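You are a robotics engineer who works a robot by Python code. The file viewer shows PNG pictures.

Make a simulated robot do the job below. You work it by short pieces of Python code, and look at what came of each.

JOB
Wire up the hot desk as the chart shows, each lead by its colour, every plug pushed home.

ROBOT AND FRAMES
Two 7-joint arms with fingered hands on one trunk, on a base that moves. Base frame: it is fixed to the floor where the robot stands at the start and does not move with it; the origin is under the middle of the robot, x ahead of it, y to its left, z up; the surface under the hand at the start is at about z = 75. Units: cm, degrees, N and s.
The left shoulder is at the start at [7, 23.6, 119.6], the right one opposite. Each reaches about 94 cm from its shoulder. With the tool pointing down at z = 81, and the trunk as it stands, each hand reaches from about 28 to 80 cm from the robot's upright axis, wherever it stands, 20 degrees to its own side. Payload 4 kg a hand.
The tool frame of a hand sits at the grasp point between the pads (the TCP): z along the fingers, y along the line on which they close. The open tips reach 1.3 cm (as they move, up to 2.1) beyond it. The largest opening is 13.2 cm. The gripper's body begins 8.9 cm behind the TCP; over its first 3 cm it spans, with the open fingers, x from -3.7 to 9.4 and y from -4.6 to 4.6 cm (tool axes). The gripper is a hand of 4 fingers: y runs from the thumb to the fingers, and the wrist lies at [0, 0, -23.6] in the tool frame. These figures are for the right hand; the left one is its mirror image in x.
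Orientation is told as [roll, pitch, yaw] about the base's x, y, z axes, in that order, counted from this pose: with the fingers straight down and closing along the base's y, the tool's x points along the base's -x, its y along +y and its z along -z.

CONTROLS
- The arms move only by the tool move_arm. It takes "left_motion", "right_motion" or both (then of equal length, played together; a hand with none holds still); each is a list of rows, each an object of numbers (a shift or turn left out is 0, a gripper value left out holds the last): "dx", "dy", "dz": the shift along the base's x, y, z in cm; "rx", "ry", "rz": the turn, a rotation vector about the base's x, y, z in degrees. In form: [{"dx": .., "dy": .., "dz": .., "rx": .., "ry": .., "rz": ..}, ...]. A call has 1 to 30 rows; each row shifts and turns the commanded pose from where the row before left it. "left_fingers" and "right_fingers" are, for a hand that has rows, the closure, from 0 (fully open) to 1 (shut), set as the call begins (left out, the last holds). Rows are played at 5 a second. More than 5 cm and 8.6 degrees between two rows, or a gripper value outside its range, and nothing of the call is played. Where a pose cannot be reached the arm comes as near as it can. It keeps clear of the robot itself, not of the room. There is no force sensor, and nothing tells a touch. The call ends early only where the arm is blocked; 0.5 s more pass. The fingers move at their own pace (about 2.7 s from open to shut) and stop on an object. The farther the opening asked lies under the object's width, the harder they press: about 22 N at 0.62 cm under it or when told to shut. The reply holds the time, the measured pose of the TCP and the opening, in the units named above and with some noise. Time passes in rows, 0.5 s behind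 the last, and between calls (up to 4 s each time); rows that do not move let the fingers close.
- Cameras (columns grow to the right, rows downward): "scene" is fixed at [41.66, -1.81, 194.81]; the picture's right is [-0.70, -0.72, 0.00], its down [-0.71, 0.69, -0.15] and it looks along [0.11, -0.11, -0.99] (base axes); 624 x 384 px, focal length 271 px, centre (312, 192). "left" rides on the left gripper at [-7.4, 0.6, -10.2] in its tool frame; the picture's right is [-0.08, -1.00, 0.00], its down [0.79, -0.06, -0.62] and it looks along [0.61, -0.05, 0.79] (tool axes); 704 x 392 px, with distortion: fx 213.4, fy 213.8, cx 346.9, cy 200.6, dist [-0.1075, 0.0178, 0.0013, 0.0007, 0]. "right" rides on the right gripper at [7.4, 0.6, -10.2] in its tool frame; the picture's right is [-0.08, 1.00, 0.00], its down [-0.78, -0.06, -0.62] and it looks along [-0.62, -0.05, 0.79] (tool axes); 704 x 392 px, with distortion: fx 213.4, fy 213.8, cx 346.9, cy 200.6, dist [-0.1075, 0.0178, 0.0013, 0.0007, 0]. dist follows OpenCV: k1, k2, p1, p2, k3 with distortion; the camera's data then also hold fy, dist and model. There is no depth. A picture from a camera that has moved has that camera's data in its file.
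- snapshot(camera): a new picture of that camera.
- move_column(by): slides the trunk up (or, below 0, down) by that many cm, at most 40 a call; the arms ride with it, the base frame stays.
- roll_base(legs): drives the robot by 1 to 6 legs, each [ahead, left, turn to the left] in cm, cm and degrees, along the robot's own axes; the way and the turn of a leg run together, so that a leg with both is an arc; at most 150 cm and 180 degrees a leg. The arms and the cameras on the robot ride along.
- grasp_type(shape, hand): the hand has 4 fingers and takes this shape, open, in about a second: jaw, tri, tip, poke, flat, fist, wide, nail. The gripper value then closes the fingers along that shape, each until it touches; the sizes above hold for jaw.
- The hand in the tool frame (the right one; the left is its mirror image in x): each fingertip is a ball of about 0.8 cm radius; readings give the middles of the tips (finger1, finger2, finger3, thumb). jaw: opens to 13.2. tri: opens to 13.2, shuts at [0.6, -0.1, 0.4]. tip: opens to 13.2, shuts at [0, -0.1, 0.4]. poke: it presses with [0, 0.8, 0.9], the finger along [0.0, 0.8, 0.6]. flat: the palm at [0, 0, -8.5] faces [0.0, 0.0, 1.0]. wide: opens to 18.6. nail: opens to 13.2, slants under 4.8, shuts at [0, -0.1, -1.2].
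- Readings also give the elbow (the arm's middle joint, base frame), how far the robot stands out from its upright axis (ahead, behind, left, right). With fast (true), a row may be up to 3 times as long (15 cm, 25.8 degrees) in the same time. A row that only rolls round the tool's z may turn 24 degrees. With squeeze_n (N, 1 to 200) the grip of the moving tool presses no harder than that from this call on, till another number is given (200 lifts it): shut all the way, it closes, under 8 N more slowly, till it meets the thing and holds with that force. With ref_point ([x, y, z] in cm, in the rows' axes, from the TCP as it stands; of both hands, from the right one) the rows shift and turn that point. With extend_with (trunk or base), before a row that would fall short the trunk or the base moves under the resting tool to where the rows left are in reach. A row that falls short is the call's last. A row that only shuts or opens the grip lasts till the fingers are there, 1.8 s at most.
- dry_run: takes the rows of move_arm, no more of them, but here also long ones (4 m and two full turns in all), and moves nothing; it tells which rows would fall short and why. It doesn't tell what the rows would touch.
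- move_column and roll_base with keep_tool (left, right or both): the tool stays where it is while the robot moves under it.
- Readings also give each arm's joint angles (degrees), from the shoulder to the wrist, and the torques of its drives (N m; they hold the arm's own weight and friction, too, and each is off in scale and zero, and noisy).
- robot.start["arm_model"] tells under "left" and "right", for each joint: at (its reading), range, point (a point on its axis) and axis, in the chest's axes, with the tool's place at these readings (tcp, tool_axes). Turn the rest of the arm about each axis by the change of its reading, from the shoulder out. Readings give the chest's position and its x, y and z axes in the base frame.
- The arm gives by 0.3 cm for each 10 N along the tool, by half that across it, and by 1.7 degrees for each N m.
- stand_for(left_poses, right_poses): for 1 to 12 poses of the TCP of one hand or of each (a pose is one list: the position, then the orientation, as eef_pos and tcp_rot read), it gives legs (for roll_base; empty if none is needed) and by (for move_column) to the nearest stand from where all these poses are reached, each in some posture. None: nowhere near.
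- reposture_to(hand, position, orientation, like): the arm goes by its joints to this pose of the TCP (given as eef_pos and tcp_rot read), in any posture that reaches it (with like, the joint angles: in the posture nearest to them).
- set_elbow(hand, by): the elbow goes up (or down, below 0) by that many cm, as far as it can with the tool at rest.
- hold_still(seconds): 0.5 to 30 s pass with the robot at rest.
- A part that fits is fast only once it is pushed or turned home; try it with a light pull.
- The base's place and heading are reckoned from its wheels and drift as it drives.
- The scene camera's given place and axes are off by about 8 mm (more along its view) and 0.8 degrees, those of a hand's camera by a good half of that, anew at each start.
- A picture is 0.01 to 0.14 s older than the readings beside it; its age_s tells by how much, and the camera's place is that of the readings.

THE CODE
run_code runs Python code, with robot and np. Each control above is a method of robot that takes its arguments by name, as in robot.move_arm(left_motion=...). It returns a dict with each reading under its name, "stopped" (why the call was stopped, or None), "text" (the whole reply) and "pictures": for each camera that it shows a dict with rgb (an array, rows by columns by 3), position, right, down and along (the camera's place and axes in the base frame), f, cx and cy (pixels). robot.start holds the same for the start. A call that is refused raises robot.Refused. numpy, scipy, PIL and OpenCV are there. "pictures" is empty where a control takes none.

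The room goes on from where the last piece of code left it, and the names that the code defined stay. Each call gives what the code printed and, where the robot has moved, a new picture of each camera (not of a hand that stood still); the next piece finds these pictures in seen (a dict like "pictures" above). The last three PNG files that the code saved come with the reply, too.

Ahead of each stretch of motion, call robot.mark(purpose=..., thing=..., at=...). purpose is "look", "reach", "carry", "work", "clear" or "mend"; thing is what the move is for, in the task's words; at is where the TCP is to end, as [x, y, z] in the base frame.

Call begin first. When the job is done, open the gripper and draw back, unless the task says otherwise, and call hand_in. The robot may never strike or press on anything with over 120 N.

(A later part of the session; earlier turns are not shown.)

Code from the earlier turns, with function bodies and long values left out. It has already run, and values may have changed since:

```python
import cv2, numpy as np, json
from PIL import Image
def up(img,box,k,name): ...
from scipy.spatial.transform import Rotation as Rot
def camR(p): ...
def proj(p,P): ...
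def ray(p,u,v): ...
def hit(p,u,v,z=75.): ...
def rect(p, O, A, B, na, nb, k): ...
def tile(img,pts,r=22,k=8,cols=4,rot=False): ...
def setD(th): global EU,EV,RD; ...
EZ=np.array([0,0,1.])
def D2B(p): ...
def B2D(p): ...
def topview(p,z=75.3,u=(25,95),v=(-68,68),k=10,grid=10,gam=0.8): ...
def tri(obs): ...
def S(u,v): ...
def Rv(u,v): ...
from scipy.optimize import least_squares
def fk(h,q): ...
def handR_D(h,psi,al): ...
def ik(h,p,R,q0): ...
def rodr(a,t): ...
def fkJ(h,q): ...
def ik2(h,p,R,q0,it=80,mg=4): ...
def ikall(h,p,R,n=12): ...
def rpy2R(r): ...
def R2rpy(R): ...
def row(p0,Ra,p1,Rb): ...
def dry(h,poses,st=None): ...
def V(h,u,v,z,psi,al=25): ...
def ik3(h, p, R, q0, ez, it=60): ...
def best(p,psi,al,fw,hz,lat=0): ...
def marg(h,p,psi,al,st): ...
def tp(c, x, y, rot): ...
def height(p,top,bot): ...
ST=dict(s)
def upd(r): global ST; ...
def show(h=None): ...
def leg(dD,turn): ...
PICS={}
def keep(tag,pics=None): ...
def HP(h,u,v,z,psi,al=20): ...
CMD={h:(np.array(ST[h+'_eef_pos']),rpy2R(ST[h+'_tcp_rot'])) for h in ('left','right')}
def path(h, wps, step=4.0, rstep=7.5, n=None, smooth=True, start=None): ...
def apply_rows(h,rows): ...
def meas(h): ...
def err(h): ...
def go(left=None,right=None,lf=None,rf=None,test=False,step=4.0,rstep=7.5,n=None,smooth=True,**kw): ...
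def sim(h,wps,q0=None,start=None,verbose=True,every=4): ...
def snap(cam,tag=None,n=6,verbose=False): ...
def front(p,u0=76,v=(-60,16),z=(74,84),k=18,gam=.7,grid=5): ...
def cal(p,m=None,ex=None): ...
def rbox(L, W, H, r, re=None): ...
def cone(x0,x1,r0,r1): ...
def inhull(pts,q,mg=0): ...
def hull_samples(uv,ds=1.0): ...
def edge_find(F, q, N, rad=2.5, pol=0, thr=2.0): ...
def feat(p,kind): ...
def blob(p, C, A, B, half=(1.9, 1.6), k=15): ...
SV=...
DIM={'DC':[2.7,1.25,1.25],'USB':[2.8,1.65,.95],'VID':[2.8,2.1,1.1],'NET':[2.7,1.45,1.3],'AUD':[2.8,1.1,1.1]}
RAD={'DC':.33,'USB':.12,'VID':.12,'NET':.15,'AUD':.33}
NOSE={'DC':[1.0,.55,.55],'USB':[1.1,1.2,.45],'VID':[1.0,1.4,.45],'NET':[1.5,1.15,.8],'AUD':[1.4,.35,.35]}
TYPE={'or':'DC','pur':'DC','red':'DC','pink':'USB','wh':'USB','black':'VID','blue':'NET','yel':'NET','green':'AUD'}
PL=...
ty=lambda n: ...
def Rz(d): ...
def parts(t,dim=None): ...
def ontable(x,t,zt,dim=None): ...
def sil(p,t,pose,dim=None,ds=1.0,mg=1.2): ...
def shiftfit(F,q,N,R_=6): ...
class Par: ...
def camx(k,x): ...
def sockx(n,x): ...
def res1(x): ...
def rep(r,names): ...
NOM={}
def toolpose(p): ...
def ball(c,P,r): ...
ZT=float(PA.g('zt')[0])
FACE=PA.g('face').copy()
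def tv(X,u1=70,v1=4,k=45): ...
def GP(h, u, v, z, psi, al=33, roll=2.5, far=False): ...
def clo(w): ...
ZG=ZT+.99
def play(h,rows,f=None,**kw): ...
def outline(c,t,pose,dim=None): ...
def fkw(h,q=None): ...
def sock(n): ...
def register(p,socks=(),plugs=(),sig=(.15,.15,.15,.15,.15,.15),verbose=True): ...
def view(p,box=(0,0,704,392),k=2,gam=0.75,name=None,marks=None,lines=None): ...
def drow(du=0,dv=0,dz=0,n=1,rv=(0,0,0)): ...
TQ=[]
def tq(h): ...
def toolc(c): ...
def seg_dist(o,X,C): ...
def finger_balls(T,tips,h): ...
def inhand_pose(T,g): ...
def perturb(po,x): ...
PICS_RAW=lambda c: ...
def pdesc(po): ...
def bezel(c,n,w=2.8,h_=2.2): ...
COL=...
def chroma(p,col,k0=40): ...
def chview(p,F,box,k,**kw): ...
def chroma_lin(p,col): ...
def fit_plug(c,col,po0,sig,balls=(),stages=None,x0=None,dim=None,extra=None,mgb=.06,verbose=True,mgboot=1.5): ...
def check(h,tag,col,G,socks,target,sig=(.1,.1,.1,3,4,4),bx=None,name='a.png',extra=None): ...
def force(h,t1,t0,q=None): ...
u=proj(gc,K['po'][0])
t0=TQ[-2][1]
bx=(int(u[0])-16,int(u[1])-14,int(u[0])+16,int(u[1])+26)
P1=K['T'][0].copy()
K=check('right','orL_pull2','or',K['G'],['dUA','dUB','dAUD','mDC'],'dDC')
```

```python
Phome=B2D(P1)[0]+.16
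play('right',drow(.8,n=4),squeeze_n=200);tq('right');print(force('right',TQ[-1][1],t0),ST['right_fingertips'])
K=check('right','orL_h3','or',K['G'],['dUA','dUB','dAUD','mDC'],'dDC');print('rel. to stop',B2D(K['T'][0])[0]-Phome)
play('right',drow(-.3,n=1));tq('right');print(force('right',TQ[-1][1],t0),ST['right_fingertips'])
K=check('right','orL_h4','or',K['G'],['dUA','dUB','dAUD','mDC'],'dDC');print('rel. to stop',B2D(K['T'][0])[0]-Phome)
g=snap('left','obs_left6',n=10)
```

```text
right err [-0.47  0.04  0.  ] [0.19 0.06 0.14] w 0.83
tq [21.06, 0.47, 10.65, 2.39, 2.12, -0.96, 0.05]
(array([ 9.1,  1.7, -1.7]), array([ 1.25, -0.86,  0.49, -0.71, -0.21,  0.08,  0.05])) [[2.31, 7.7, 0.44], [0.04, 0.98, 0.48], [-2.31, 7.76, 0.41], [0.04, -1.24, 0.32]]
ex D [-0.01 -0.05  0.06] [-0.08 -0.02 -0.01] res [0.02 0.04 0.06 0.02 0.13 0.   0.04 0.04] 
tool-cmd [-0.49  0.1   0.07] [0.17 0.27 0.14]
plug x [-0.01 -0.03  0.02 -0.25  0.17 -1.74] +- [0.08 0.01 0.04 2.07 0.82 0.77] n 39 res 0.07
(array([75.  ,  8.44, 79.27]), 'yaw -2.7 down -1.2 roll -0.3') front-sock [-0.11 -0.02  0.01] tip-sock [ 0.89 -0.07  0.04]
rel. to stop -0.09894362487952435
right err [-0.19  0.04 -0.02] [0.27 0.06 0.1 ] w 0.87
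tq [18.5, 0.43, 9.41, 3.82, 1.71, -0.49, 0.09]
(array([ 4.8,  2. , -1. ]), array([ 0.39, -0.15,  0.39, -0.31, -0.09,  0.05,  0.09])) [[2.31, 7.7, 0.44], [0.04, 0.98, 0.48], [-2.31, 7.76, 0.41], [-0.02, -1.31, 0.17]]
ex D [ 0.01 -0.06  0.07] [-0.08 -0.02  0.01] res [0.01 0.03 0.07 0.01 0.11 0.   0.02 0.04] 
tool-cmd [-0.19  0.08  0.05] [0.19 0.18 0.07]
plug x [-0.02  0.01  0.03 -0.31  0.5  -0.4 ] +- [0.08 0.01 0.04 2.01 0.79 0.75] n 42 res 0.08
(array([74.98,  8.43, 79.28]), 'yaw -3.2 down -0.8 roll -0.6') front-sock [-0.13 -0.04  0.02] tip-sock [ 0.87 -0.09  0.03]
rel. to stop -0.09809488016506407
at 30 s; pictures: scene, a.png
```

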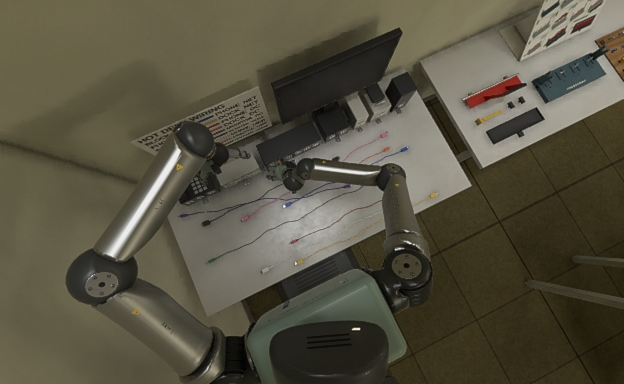

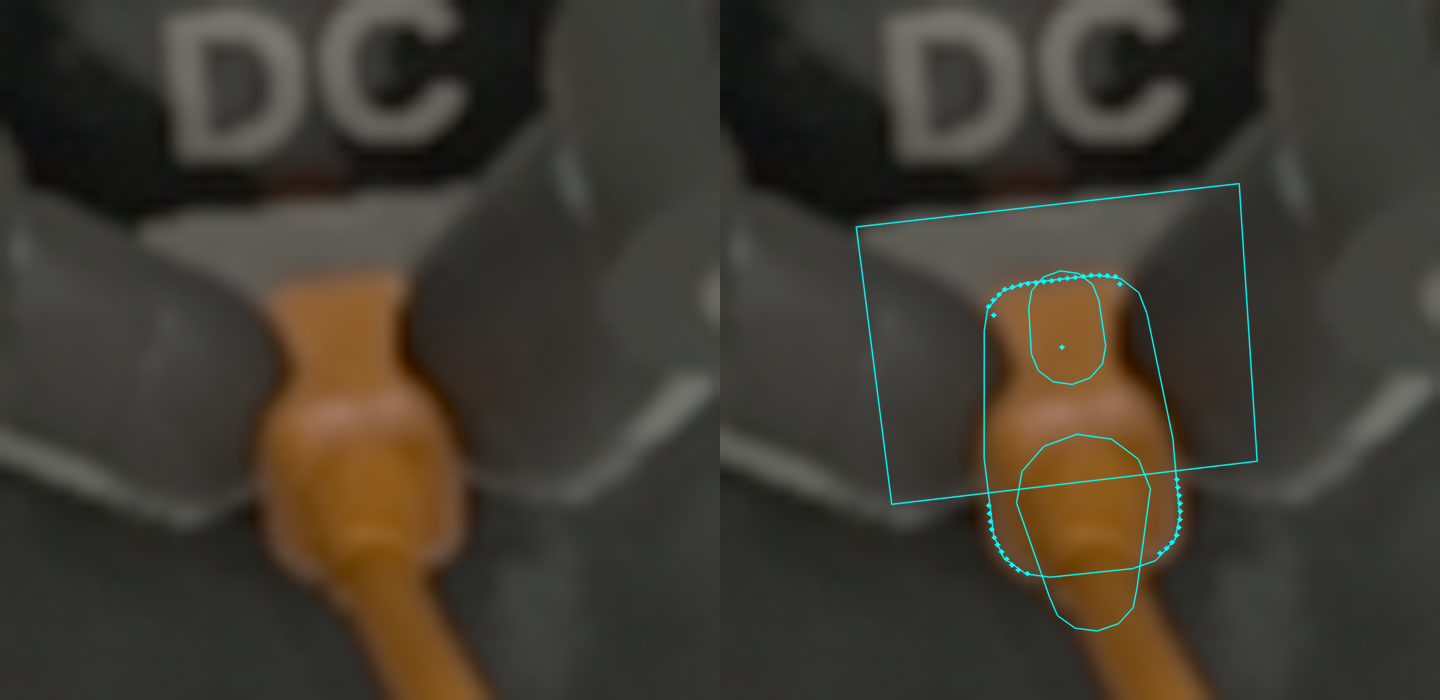

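```python
def aligned(k,ref='obs_left'):
    # remove the small sway of the left camera, using the still devices
    a=feat(PICS[ref],'luma')[...,0];b=feat(PICS[k],'luma')[...,0];m=np.zeros(a.shape,np.uint8);m[20:72,380:560]=1;m[45:80,220:380]=1;m[60:80,385:440]=0
    W=np.eye(2,3,dtype=np.float32);cc,W=cv2.findTransformECC(a,b,W,cv2.MOTION_TRANSLATION,(3,60,1e-6),m,3)
    d=dict(PICS[k]);d['rgbf']=cv2.warpAffine(PICS[k]['rgbf'],W,(704,392),flags=cv2.INTER_CUBIC|cv2.WARP_INVERSE_MAP);print(k,W[:,2].round(2));return d
A_=[aligned(k) for k in('obs_left3','obs_left4','obs_left5','obs_left6')]
im=np.hstack([view(a,(bx[0]+3,bx[1],bx[2]-3,bx[3]-4),14) for a in A_])
for y in range(0,im.shape[0],42):cv2.line(im,(0,y),(im.shape[1],y),(0,255,255),1)
Image.fromarray(im).save('a.png')
for a in A_:
    A=chroma_lin(a,'or')[...,0];A=np.maximum(A-8,0)[bx[1]:bx[3],bx[0]:bx[2]];print((A.sum(1)/A.max()).round(1)[:28])
```

```text
obs_left3 [ 0.   -0.37]
obs_left4 [0.02 0.33]
obs_left5 [-0.02  0.26]
obs_left6 [-0.03 -0.16]
[0.  0.  0.7 2.9 4.9 5.8 5.9 5.7 5.3 4.8 4.1 3.4 2.9 2.6 2.7 3.2 3.7 3.6
 3.1 2.5 2.1 1.7 1.3 1.  0.9 1.  1.  0.7]
[0.  0.  1.3 3.4 5.1 5.7 5.7 5.5 5.3 5.  4.5 3.9 3.4 3.2 3.4 3.6 3.8 3.6
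 3.1 2.7 2.4 2.  1.6 1.1 0.8 0.6 0.5 0.4]
[0.  0.1 1.3 3.4 5.1 5.7 5.7 5.6 5.5 5.3 4.8 4.3 3.8 3.5 3.4 3.6 3.5 3.3
 2.9 2.7 2.5 2.2 1.8 1.4 1.2 1.1 1.  1. ]
[0.  0.  1.  3.3 5.1 5.8 5.8 5.7 5.5 5.1 4.4 3.7 3.  2.7 2.7 3.1 3.4 3.2
 2.9 2.6 2.3 1.9 1.4 1.  0.7 0.6 0.6 0.4]
at 30 s; pictures: a.png
```

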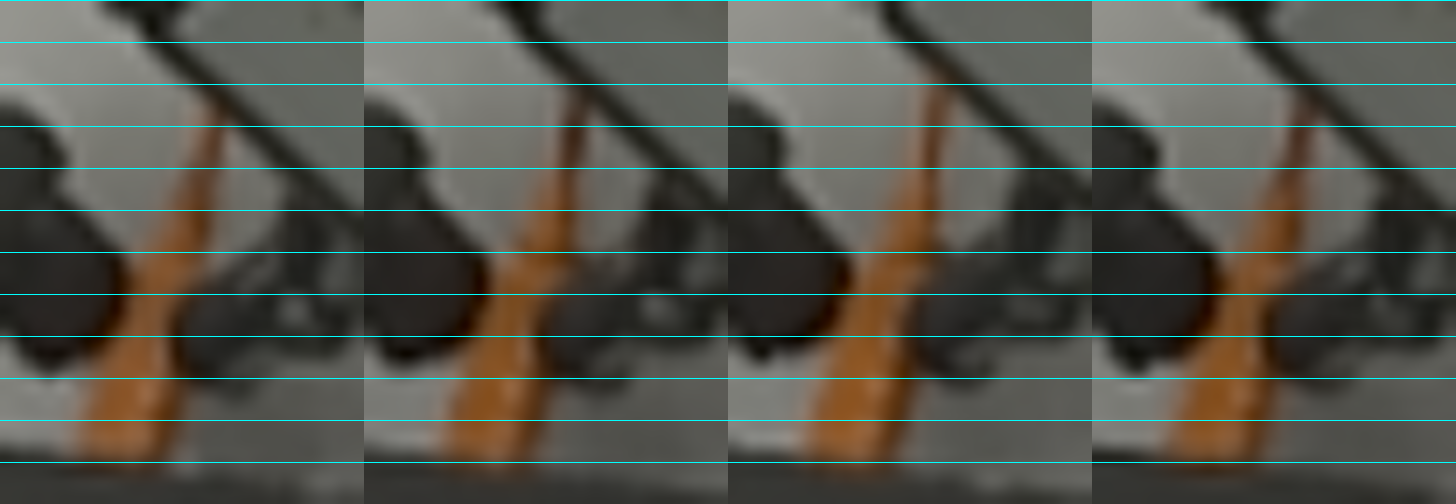

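```python
robot.mark(purpose='clear',thing="orange plug in DOCK DC",at=(CMD['right'][0]+D2B((-3,0,4))).tolist())
play('right',drow(-.15,n=2)+drow(n=1),clo(.95));print(ST['right_fingertips'])
g=snap('left','obs_left7');gc=cal(g)
Image.fromarray(np.vstack([topview(gc,u=(44,80),v=(-66,20),k=16,grid=5),topview(cal(snap('scene')) if 0 else snap('scene'),u=(44,80),v=(-66,20),k=16,grid=5)])).save('a.png')
```

```text
right err [0.02 0.06 0.01] [ 0.27 -0.04 -0.  ] w 0.93
[[2.31, 7.7, 0.44], [-0.01, 1.22, 0.53], [-2.31, 7.76, 0.41], [-0.06, -1.45, 0.33]]
at 31 s; pictures: scene, a.png
```

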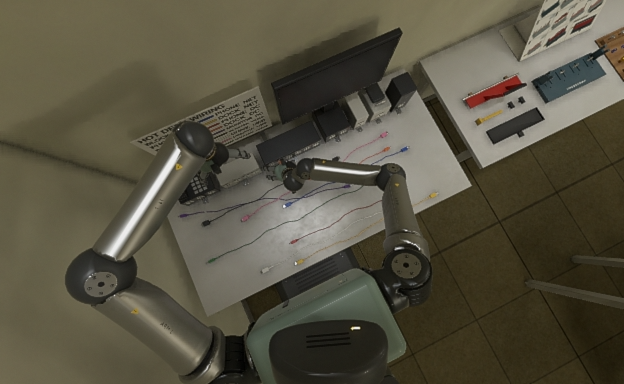

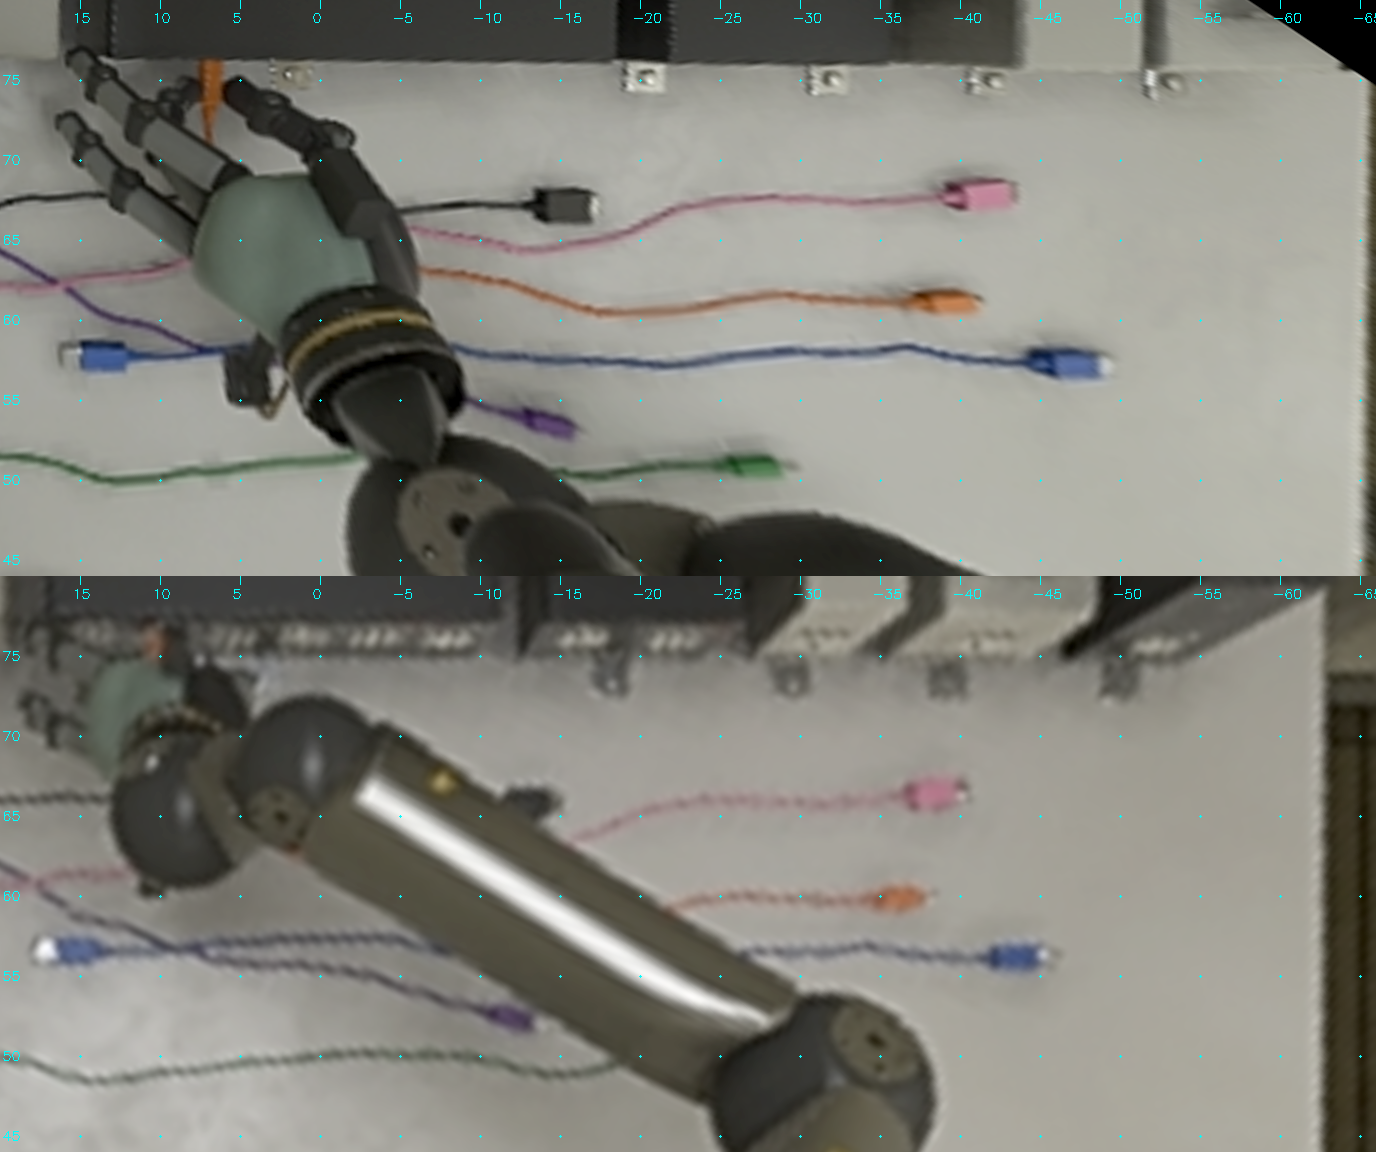

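```python
def locate(p,n,guess,ex=None,rs=5,show_=True,sig=(.6,.6,.02,.5,.5,6)):
    # plug lying on the desk
    c=cal(p,ex=ex);col=n[:-1];t=TYPE[col];po=ontable(guess,t,ZT)
    I,J,Wt,N,uv=sil(c,t,po);F=chroma(c,col) if col in COL else feat(c,'rgb');sh=shiftfit(F,uv,N,rs)
    u0=proj(c,po[0])+sh;X=B2D(hit(c,*u0,po[0][2]));po=ontable((X[0],X[1],guess[2]),t,ZT)
    po,m=fit_plug(c,col,po,sig);X=B2D(po[0]);R=RD.T@po[1];out=[float(X[0]),float(X[1]),float(np.degrees(np.arctan2(R[1,0],R[0,0])))]
    print(n,np.round(out,2));u0=proj(c,po[0]);r_=max(16,int(213*2.4/np.linalg.norm(po[0]-c['position'])))
    return out,view(p,(u0[0]-r_,u0[1]-r_,u0[0]+r_,u0[1]+r_),max(4,300//r_),lines=outline(c,t,po),marks=m)
PL['orR'],im=locate(g,'orR',(61.1,-38.7,-90));Image.fromarray(im).save('a.png')
# block and phone sockets from the close pictures
for n,v in dict(bNET=33.4,bA=29.0,bB=24.65,pDC=41.2).items():
    out=[]
    for k in ('orL_ins','orL_half','orL_home'):
        if n=='pDC' and k!='orL_ins' or n=='bB' and k!='orL_ins':continue
        q=PICS[k];c=cal(q,ex=register(q,['dUA','dUB','dAUD','mDC'],sig=[.2]*6,verbose=False));SV[n]=v
        uv=blob(c,D2B(sock(n)),-EV,-EZ);r_=B2D(ray(c,*uv));o=B2D(c['position']);out.append(o+r_*(sock(n)[0]-o[0])/r_[0])
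    print(n,np.round(out,2));SV[n]=float(np.mean(out,0)[1])
SV['dNET']=SV['dDC']+4.4;SV['bC']=SV['bB']-4.4
al=24
w=[GP('right',72.5,8.4,83.5,0),GP('right',62,-20,86,-45,al),GP('right',61,-37,81.5,-83,al),GP('right',61,-38,ZG,-83,al),GP('right',61,-37,81,-80,al),GP('right',62,0,84,-20,al),GP('right',66,24.6,81,7,al),GP('right',74.5,24.6,79.7,7,al)]
print(dry('right',w,ST)['text']);sim('right',w);
```

```text
plug x [ 0.36 -0.15  0.   -0.05  0.    0.97] +- [0.1  0.06 0.02 0.5  0.5  3.65] n 22 res 0.28
orR [ 61.2  -38.5  -89.03]
bNET [[76.56 33.52 79.3 ]
 [76.56 33.33 79.33]
 [76.56 33.25 79.33]]
bA [[76.53 29.1  79.29]
 [76.53 28.97 79.3 ]
 [76.53 28.9  79.31]]
bB [[76.5  24.68 79.29]]
pDC [[76.61 41.47 79.31]]
every row is in reach
right fingertips at the last pose, as now bent (base frame): [[77.9, 8.0, 79.1], [78.8, 1.2, 79.6], [82.0, 7.3, 81.0], [78.1, -1.4, 79.8]]
0 [ 49.  31. -69. 101. -64. -60.  43.] 0.0 [ 46. -22. 108.]
4 [ 60.  47. -80. 114. -81. -51.  85.] 0.0 [ 44. -29. 116.]
8 [ 66.  64. -86. 117. -80. -41.  99.] 0.0 [ 38. -36. 121.]
12 [ 63.  69. -85.  98. -75. -36. 107.] 0.0 [ 35. -37. 121.]
16 [ 63.  67. -87. 104. -75. -39. 105.] 0.0 [ 36. -37. 121.]
20 [ 68.  54. -93. 117. -81. -45. 106.] 0.0 [ 42. -32. 119.]
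24 [  75.   35. -101.  118.  -81.  -44.  102.] 0.0 [ 50. -23. 120.]
28 [  73.   15. -101.  101.  -74.  -42.   86.] 0.0 [ 54. -12. 118.]
32 [  74.    2. -102.   72.  -58.  -31.   57.] 0.0 [ 55.  -5. 118.]
at 31 s; pictures: scene, a.png
```

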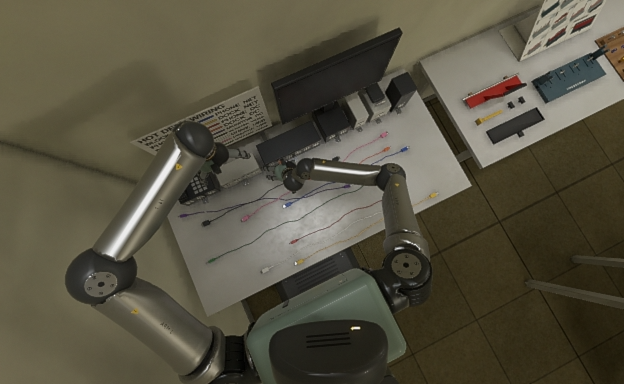

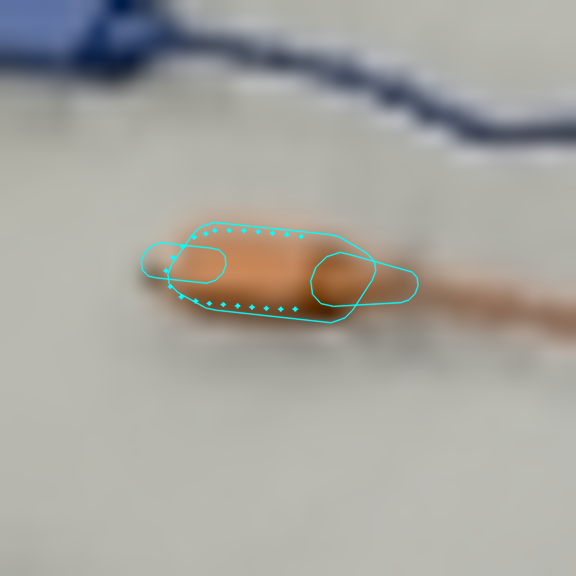

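```python
def hover(h,n,al=24,yo=7,dz=5.0,back=1.2):
    u_,v_,ps=PL[n];sg=1 if h=='right' else -1;f=np.array([np.cos(np.radians(ps)),np.sin(np.radians(ps))])
    x=np.array([u_,v_])-f*(DIM[ty(n)][0]/2-.62+back);return GP(h,x[0],x[1],ZG+dz,ps+sg*yo,al)
def leave(h,wps,opening,nextopen=None,mark=None,up=3.5,step=3.5,rstep=7.5):
    p0,R_=CMD[h];a=(p0+D2B((-.5,0,.5)),R_);b=(p0+D2B((-2.2,0,up)),R_)
    r1=drow(n=1)+[row(p0,R_,*a)];r2=path(h,[b]+wps,step=step,rstep=rstep,start=a)
    play(h,r1+r2[:2],clo(opening))
    if mark:robot.mark(**mark)
    r2=r2[2:]
    for i in range(0,len(r2),30):play(h,r2[i:i+30],clo(nextopen) if nextopen and i==0 else None)
hv=hover('right','orR')
p0,R_=CMD['right'];a=(p0+D2B((-.5,0,.5)),R_);b=(p0+D2B((-2.2,0,3.5)),R_)
rows=drow(n=1)+[row(p0,R_,*a)]+path('right',[b,GP('right',62,-20,86,-45,al),hv],step=3.5,start=a);print(len(rows))
robot.mark(purpose='reach',thing="orange lead's other plug",at=hv[0].tolist())
play('right',rows,clo(2.4));print(ST['right_fingertips']);show('right');tq('right')
p=snap('right','orR_pre');g=snap('left','obs_left8')
view(g,(u[0]-30,u[1]-25,u[0]+30,u[1]+35),12,name='b.png')
PL['orR'],im=locate(p,'orR',PL['orR'],rs=8);Image.fromarray(im).save('a.png')
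```

```text
17
right err [-0.07 -0.12  0.13] [ 0.37  0.08 -0.07] w 2.5
[[2.31, 9.92, -0.95], [-0.02, 2.05, 0.44], [-2.37, 10.31, -1.24], [-0.02, -2.3, 0.23]]
right D [ 61.05 -36.58  81.6 ] rpy [2.7, -23.6, -101.4] w 2.5 q [72.3, 68.5, -98.6, 95.2, -70.8, -32.0, 109.4] el [ 36. -37. 123.]
tq [14.22, 4.96, 7.99, 0.33, -0.02, -0.6, 0.09]
plug x [ 0.06  0.   -0.03 -0.06  0.07  1.55] +- [0.07 0.01 0.05 0.5  0.51 0.61] n 74 res 0.35
orR [ 61.16 -38.44 -87.49]
at 35 s; pictures: scene, right, b.png, a.png
```

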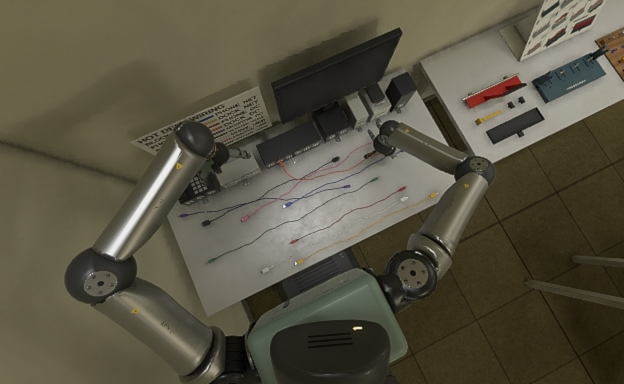

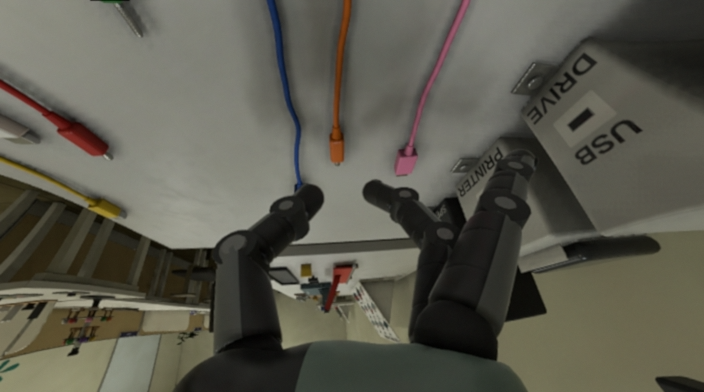

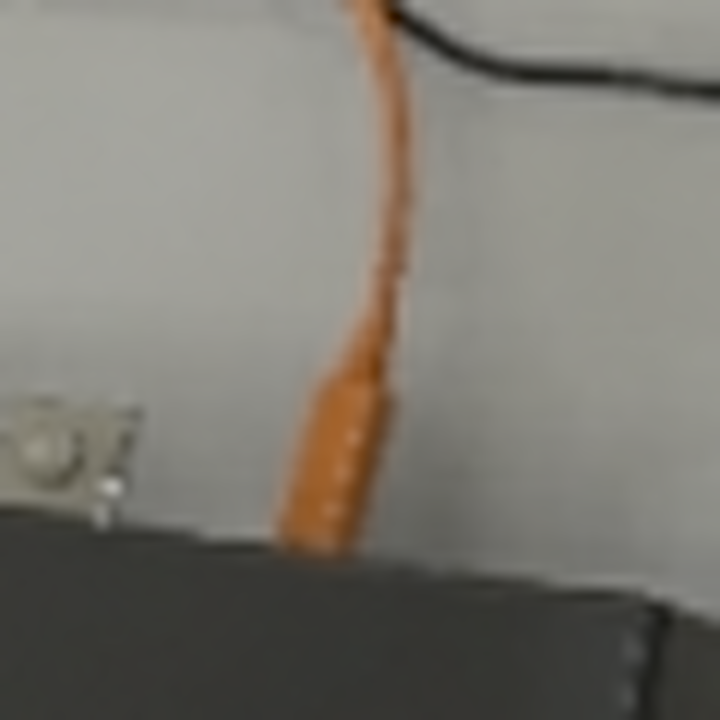

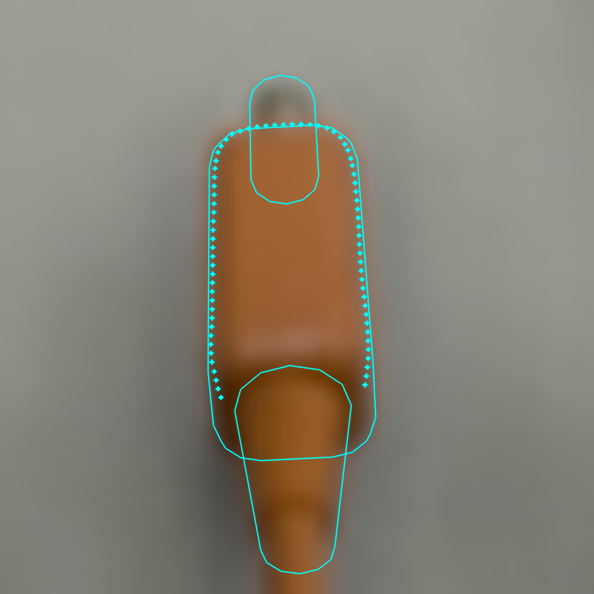

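```python
ZG=75.82
BIAS={'right':np.array([0,0,.1]),'left':np.array([0,0,.1])}
def cmdcam(p):
    # picture with the camera's place taken from the commanded pose (less noisy than the reading)
    h=p['cam'];t_,R_=NOM[h];Rt=camR(p).T@R_;d=dict(p);d['position']=p['tcp']+BIAS[h]+Rt@t_;return d
def locate(p,n,guess,ex=None,rs=5,sig=(.6,.6,.02,.5,.5,6)):
    c=cal(p,ex=ex);col=n[:-1];t=TYPE[col];po=ontable(guess,t,ZT)
    I,J,Wt,N,uv=sil(c,t,po);F=chroma(c,col) if col in COL else feat(c,'rgb');sh=shiftfit(F,uv,N,rs)
    u0=proj(c,po[0])+sh;X=B2D(hit(c,*u0,po[0][2]));po=ontable((X[0],X[1],guess[2]),t,ZT)
    stages=[(F,r_,-1,6) for r_ in(4,3,2,1.5)] if col in COL else None
    po,m=fit_plug(c,col,po,sig,stages=stages);X=B2D(po[0]);R=RD.T@po[1];out=[float(X[0]),float(X[1]),float(np.degrees(np.arctan2(R[1,0],R[0,0])))]
    print(n,np.round(out,2));u0=proj(c,po[0]);r_=max(16,int(213*2.4/np.linalg.norm(po[0]-c['position'])))
    return out,view(p,(u0[0]-r_,u0[1]-r_,u0[0]+r_,u0[1]+r_),max(4,300//r_),lines=outline(c,t,po),marks=m)
print(B2D(cmdcam(p)['position']-p['position']).round(2))
PL['orR'],im=locate(cmdcam(p),'orR',PL['orR'],rs=4);Image.fromarray(im).save('b.png')
def grasp_pose(h,n,al=24,yo=7,rear=.62,roll=2.5,dz=0,far=False):
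    u_,v_,ps=PL[n];sg=(1 if h=='right' else -1)*(-1 if far else 1);f=np.array([np.cos(np.radians(ps)),np.sin(np.radians(ps))])
    x=np.array([u_,v_])-f*(DIM[ty(n)][0]/2-rear);return GP(h,x[0],x[1],ZG+dz,ps+sg*yo,al,roll,far)
def descend(h,gp):
    a=(gp[0]+[0,0,1.6],gp[1]);b=(gp[0]+[0,0,.45],gp[1])
    return path(h,[a],step=1.8)+[row(*a,*b),row(*b,*gp)]
def shut(h,n,tag=None,name='a.png'):
    col=n[:-1];t=ty(n);play(h,drow(n=1),1.0);print(ST[h+'_fingertips'])
    p=snap(h,tag or n+'_shut');c=cal(cmdcam(p));T=toolc(c)
    po,m=fit_plug(c,col,ontable(PL[n],t,ZT),[.08,.15,.1,4,3,4],finger_balls(T,p['tips'],h));print(pdesc(po),'hand yaw',np.degrees(np.arctan2(*(RD.T@T[1][:,2])[[1,0]])).round(1))
    u=proj(c,po[0]);bx=(u[0]-36,u[1]-28,u[0]+36,u[1]+36)
    Image.fromarray(np.hstack([view(p,bx,10,gam=.6),view(p,bx,10,gam=.6,lines=outline(c,t,po),marks=m)])).save(name)
    return (T[1].T@(po[0]-T[0]),T[1].T@po[1])
gp=grasp_pose('right','orR')
robot.mark(purpose='reach',thing="orange lead's other plug",at=gp[0].tolist())
play('right',descend('right',gp));tq('right')
G0=shut('right','orR');tq('right')
```

```text
[-0.05  0.12  0.08]
plug x [ 0.32  0.01 -0.28  0.03  0.39 -0.37] +- [0.15 0.01 0.12 0.49 0.7  0.54] n 84 res 0.25
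orR [ 61.14 -38.7  -87.86]
right err [-0.05 -0.05  0.35] [-0.14  0.11 -0.28] w 2.61
tq [11.69, 2.58, 6.0, -0.08, 1.15, 0.34, 0.13]
right err [-0.08 -0.09  0.31] [-0.25  0.18 -0.32] w 0.91
[[2.24, 9.43, -0.5], [0.02, 0.86, 0.41], [-2.27, 9.42, -0.47], [0.03, -1.58, 0.32]]
plug x [-0.09 -0.32 -0.31  0.51 -0.67  0.95] +- [0.1  0.01 0.06 1.77 1.26 0.6 ] n 50 res 0.14
(array([ 60.82, -38.62,  75.35]), 'yaw -86.9 down -0.7 roll 0.5') hand yaw -76.4
tq [11.6, 2.91, 6.38, 0.8, 1.46, 0.17, 0.13]
at 38 s; pictures: scene, right, b.png, a.png
```

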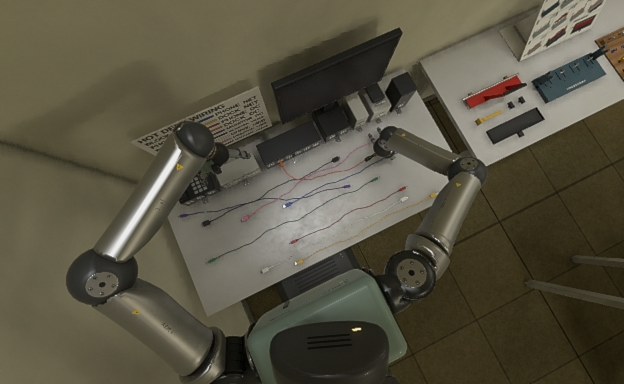

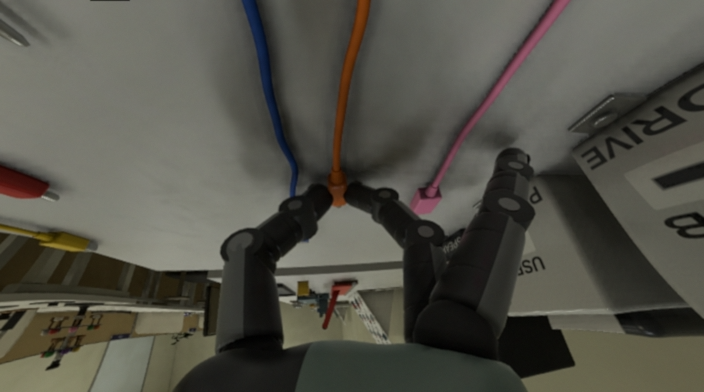

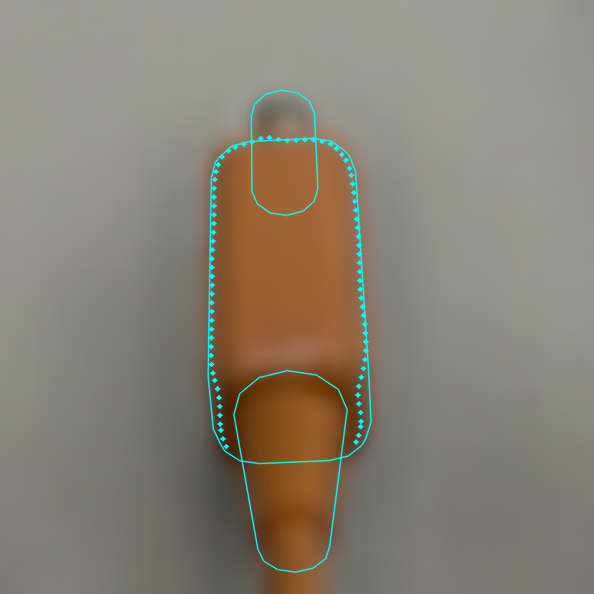

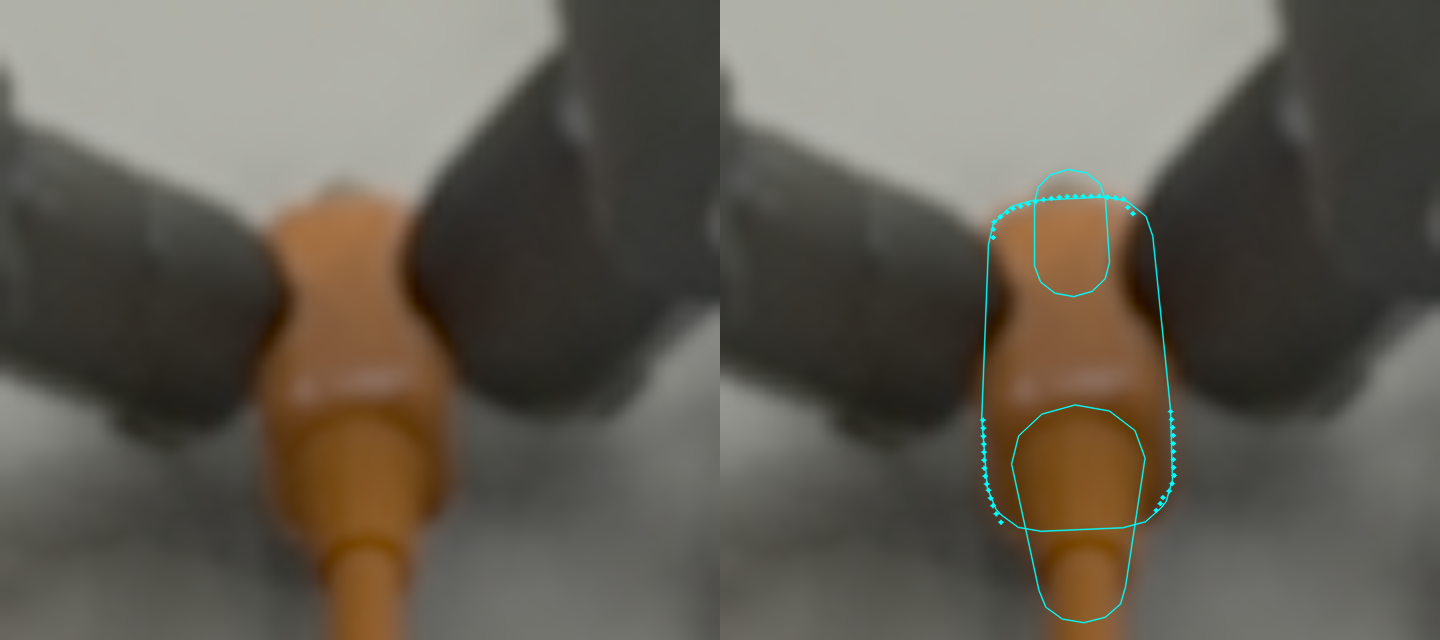

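```python
def rob(r): return np.sign(r)*np.sqrt(2*(np.sqrt(1+r*r)-1))
def parts(t,dim=None):
    L,W,H=dim if dim is not None else DIM[t];ln,wn,hn=NOSE[t]
    body=rbox(L,W,H,RAD[t])+[L/2,0,0]
    if t in('DC','AUD'):nose=np.vstack([cone(0,ln-.3,wn/2,wn/2),cone(ln-.01,ln,wn/5,wn/5)])
    else:nose=np.array([(x,a*(wn/2-i),b*(hn/2-i)) for x,i in((0,0),(ln-.3,0),(ln,.16)) for a in(1,-1) for b in(1,-1)])
    boot=cone(-L/2,-L/2-1.0,min(H/2,.42),.27)
    return body,nose+[L/2,0,0],boot
def fit_plug(c,col,po0,sig,balls=(),stages=None,x0=None,dim=None,extra=None,mgb=.06,verbose=True,mgboot=1.5,sd=.8):
    t=TYPE[col];x=np.zeros(6) if x0 is None else np.array(x0,float);sig=np.array(sig,float);body=parts(t,dim)[0]
    if stages is None:
        if col in COL:
            A=chroma(c,col);B=chroma_lin(c,col);stages=[(A,4,-1,6),(A,3,-1,6),(A,2,-1,6),(B,1.2,-1,2),(B,1.,-1,2)]
        else:
            A=feat(c,'rgb');stages=[(A,r_,0,4) for r_ in(3,2,1.5,1.2)]
    for F,rd,pol,thr in stages:
        po=perturb(po0,x);I,J,Wt,N,uv=sil(c,t,po,dim,ds=.8,mg=mgboot);Xl=body[I]*(1-Wt[:,None])+body[J]*Wt[:,None];X=po[0]+Xl@po[1].T
        off,ok,b=edge_find(F,uv,N,rad=rd,thr=thr,pol=pol)
        for C,r_ in balls: ok&=seg_dist(c['position'],X,C)>r_+mgb
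        if extra is not None: ok&=extra(uv,Xl)
        m=(uv+N*off[:,None])[ok];Xl=Xl[ok];N=N[ok]
        def f(y):   # y[6]: common outward bias of the edges, px
            po=perturb(po0,y[:6]);e=((proj(c,po[0]+Xl@po[1].T)-m)*N).sum(1)-y[6];return np.r_[y[:6]/sig,y[6]/.25,rob(e/.4)*.4/sd]
        r=least_squares(f,np.r_[x,0],x_scale=np.r_[sig,.25]);x=r.x[:6]
    cov=np.sqrt(np.diag(np.linalg.inv(r.jac.T@r.jac)))
    if verbose:print('plug x',r.x.round(2),'+-',cov.round(2),'n',len(m),'res',(np.median(abs(r.fun[7:]))*sd).round(2))
    return perturb(po0,x),m
PL['orR'],im=locate(cmdcam(PICS['orR_pre']),'orR',PL['orR'],rs=4);Image.fromarray(im).save('b.png')
p=PICS['orR_shut'];ex=register(p,['drv'],['pinkR','redR'],sig=[.12]*3+[.1]*3);c=cal(p,ex=ex);T=toolc(c);print('tool-cmd',B2D(T[0]-CMD['right'][0]).round(2))
po,m=fit_plug(c,'or',ontable(np.array(PL['orR'])+[-.3,0,0],'DC',ZT),[.15,.2,.06,4,3,4],finger_balls(T,p['tips'],'right'));print(pdesc(po))
def gripinfo(T,po,tips,t): print('tips in plug frame (from front)',[((T[0]+T[1]@x-po[0])@po[1]-[DIM[t][0]/2,0,0]).round(2) for x in tips])
gripinfo(T,po,p['tips'],'DC');G0=(T[1].T@(po[0]-T[0]),T[1].T@po[1])
gripinfo(T,po,[np.array([-2.3,7.72,.42])],'DC')
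```

```text
plug x [ 0.03  0.03 -0.    0.03  0.1   0.03  0.45] +- [0.04 0.01 0.02 0.5  0.49 0.65 0.09] n 86 res 0.11
orR [ 61.12 -38.41 -87.83]
ex D [ 0.41 -0.16 -0.3 ] [-0.34  1.06 -1.01] res [0.08 0.1 ] 0.23067250627174263
tool-cmd [-0.04 -0.4  -0.02]
plug x [-0.01 -0.11 -0.04 -0.68  1.47 -0.56  0.37] +- [0.08 0.01 0.05 2.07 1.15 0.81 0.14] n 63 res 0.11
(array([ 60.71, -38.4 ,  75.62]), 'yaw -88.4 down 1.5 roll -0.7')
tips in plug frame (from front) [array([-4.67,  9.45,  0.33]), array([-1.36,  1.19,  0.25]), array([-0.62,  9.83,  2.28]), array([-1.15, -1.24,  0.26])]
tips in plug frame (from front) [array([-0.03,  8.21,  1.45])]
at 38 s; pictures: b.png
```

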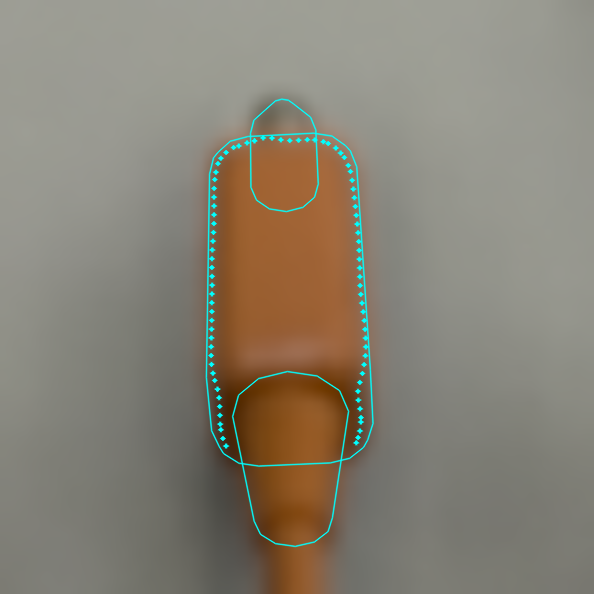

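```python
def register(p,socks=(),plugs=(),sig=(.15,.15,.15,.15,.15,.15),verbose=True):
    ex=np.zeros(6);sig=np.array(sig)
    for it in range(4):
        c=cal(p,ex=ex);O=[(D2B(sock(n)),blob(c,D2B(sock(n)),-EV,-EZ)) for n in socks];E=[]
        for n in plugs:
            po=ontable(PL[n],ty(n),ZT);I,J,Wt,N,uv=sil(c,ty(n),po,ds=2);off,ok,b=edge_find(feat(p,'rgb'),uv,N,rad=4 if it<2 else 2,thr=6)
            V_=po[0]+parts(ty(n))[0]@po[1].T;E.append(((V_[I]*(1-Wt[:,None])+V_[J]*Wt[:,None])[ok],N[ok],(uv+N*off[:,None])[ok]))
        def f(x):
            c=cal(p,ex=x);return np.concatenate([x/sig]+[rob((proj(c,X)-m)/.3) for X,m in O]+[rob(((proj(c,X)-m)*N).sum(1)/1.2) for X,N,m in E])
        r=least_squares(f,ex);ex=r.x
    if verbose:print('ex D',B2D(ex[:3]).round(2),B2D(ex[3:]).round(2),'res',np.abs(r.fun[6:6+2*len(O)]*.3).round(2))
    return ex
print(B2D(toolpose(p)[0]-CMD['right'][0]).round(2))
q=cmdcam(p);q['position']=q['position']+D2B((-.05,-.03,.2));c=cal(q);T=toolc(c)
po,m=fit_plug(c,'or',ontable(np.array(PL['orR'])+[-.3,0,0],'DC',ZT),[.12,.2,.08,4,3,4],finger_balls(T,p['tips'],'right'));print(pdesc(po))
gripinfo(T,po,p['tips'],'DC');G0=(T[1].T@(po[0]-T[0]),T[1].T@po[1])
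gripinfo(T,po,[np.array([-2.3,7.72,.42])],'DC')
u=proj(c,po[0]);view(p,(u[0]-36,u[1]-28,u[0]+36,u[1]+36),12,gam=.6,lines=outline(c,'DC',po)+[ball(c,T[0]+T[1]@p['tips'][i],r_) for i,r_ in((1,.75),(3,.92))],marks=m,name='a.png');
```

```text
[-0.13 -0.18  0.23]
plug x [ 0.04 -0.07  0.01  0.56  0.08  0.63  0.1 ] +- [0.09 0.02 0.05 2.24 1.37 0.82 0.14] n 57 res 0.11
(array([ 60.75, -38.45,  75.67]), 'yaw -87.2 down 0.1 roll 0.6')
tips in plug frame (from front) [array([-5.05,  9.46,  0.66]), array([-1.76,  1.18,  0.51]), array([-0.94,  9.83,  2.49]), array([-1.56, -1.25,  0.52])]
tips in plug frame (from front) [array([-0.37,  8.2 ,  1.64])]
at 38 s; pictures: a.png
```

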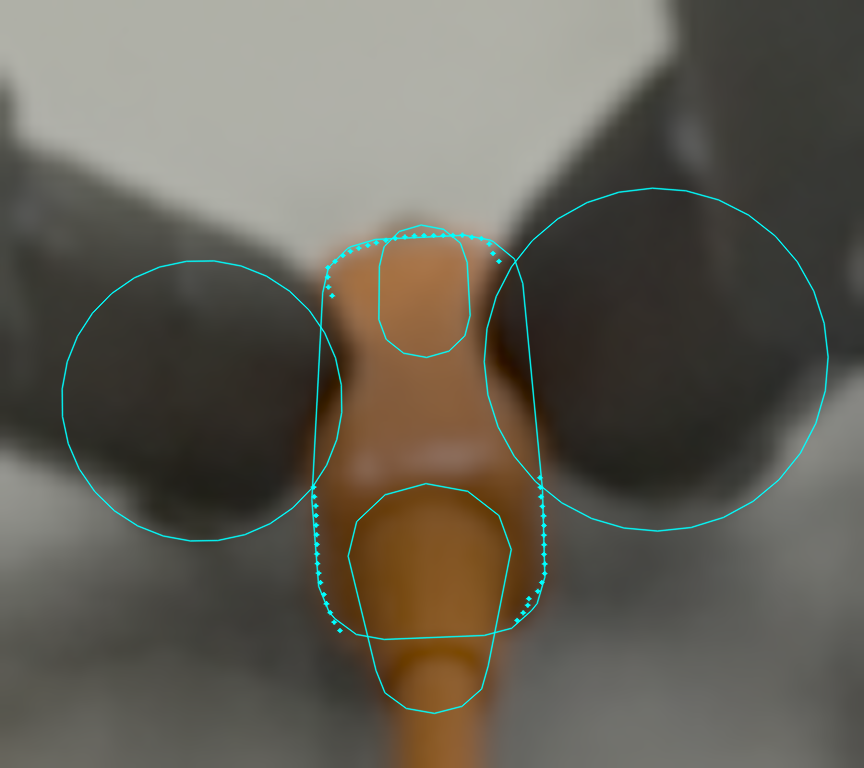

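```python
def pre_pose(h,G,t,target,gap=1.6,dyaw=0,dpitch=0):
    # hand pose that holds the plug level on the socket's axis, its tip gap cm from the face
    Rp=RD@Rz(FACE[1]+dyaw)@Rot.from_euler('y',dpitch,degrees=True).as_matrix();tip=D2B(sock(target)-[gap,0,0])
    Pp=tip-Rp[:,0]*(DIM[t][0]/2+NOSE[t][0]);R=Rp@G[1].T;return Pp-R@G[0]-BIAS[h],R
def lifted(h):
    return drow(dz=.6)+drow(dz=1.1),(CMD[h][0]+[0,0,1.7],CMD[h][1])
SV['bB']=24.6
pp=pre_pose('right',G0,'DC','bB',1.8,dyaw=1.5);print(B2D(pp[0]),R2rpy(pp[1]))
r0,st=lifted('right')
w=[GP('right',61.3,-35,81.5,-74,al),GP('right',62,-5,84,-20,al),GP('right',64.5,22,82,5,al),(pp[0]+D2B((-2.5,0,.2)),pp[1]),pp]
rows=r0+path('right',w,step=3.2,rstep=6.5,start=st);print(len(rows))
robot.mark(purpose='carry',thing="orange lead's plug to BLOCK DC B",at=pp[0].tolist())
play('right',rows);tq('right');show('right');print(ST['right_fingertips'])
p=snap('right','orR_ins');c=cal(cmdcam(p))
Image.fromarray(front(c,u0=76.5,v=(2,52),z=(74,86),k=28,grid=2)).save('b.png');view(p,(290,140,410,250),10,name='a.png');
```

```text
[71.86927275 24.84844267 80.04834002] [  1.75325405 -24.27244392 -11.80920422]
24
right err [ 0.06 -0.05  0.12] [0.2  0.2  0.01] w 0.79
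tq [20.08, -1.59, 8.14, 0.62, 0.67, -0.58, 0.06]
right D [71.93 24.8  80.17] rpy [2.0, -24.1, -11.9] w 0.79 q [77.6, 1.5, -107.5, 78.2, -58.7, -30.5, 66.1] el [ 55.  -4. 120.]
[[2.26, 7.64, 0.43], [0.02, 0.86, 0.41], [-2.28, 7.74, 0.44], [0.03, -1.58, 0.32]]
at 44 s; pictures: scene, right, b.png, a.png
```

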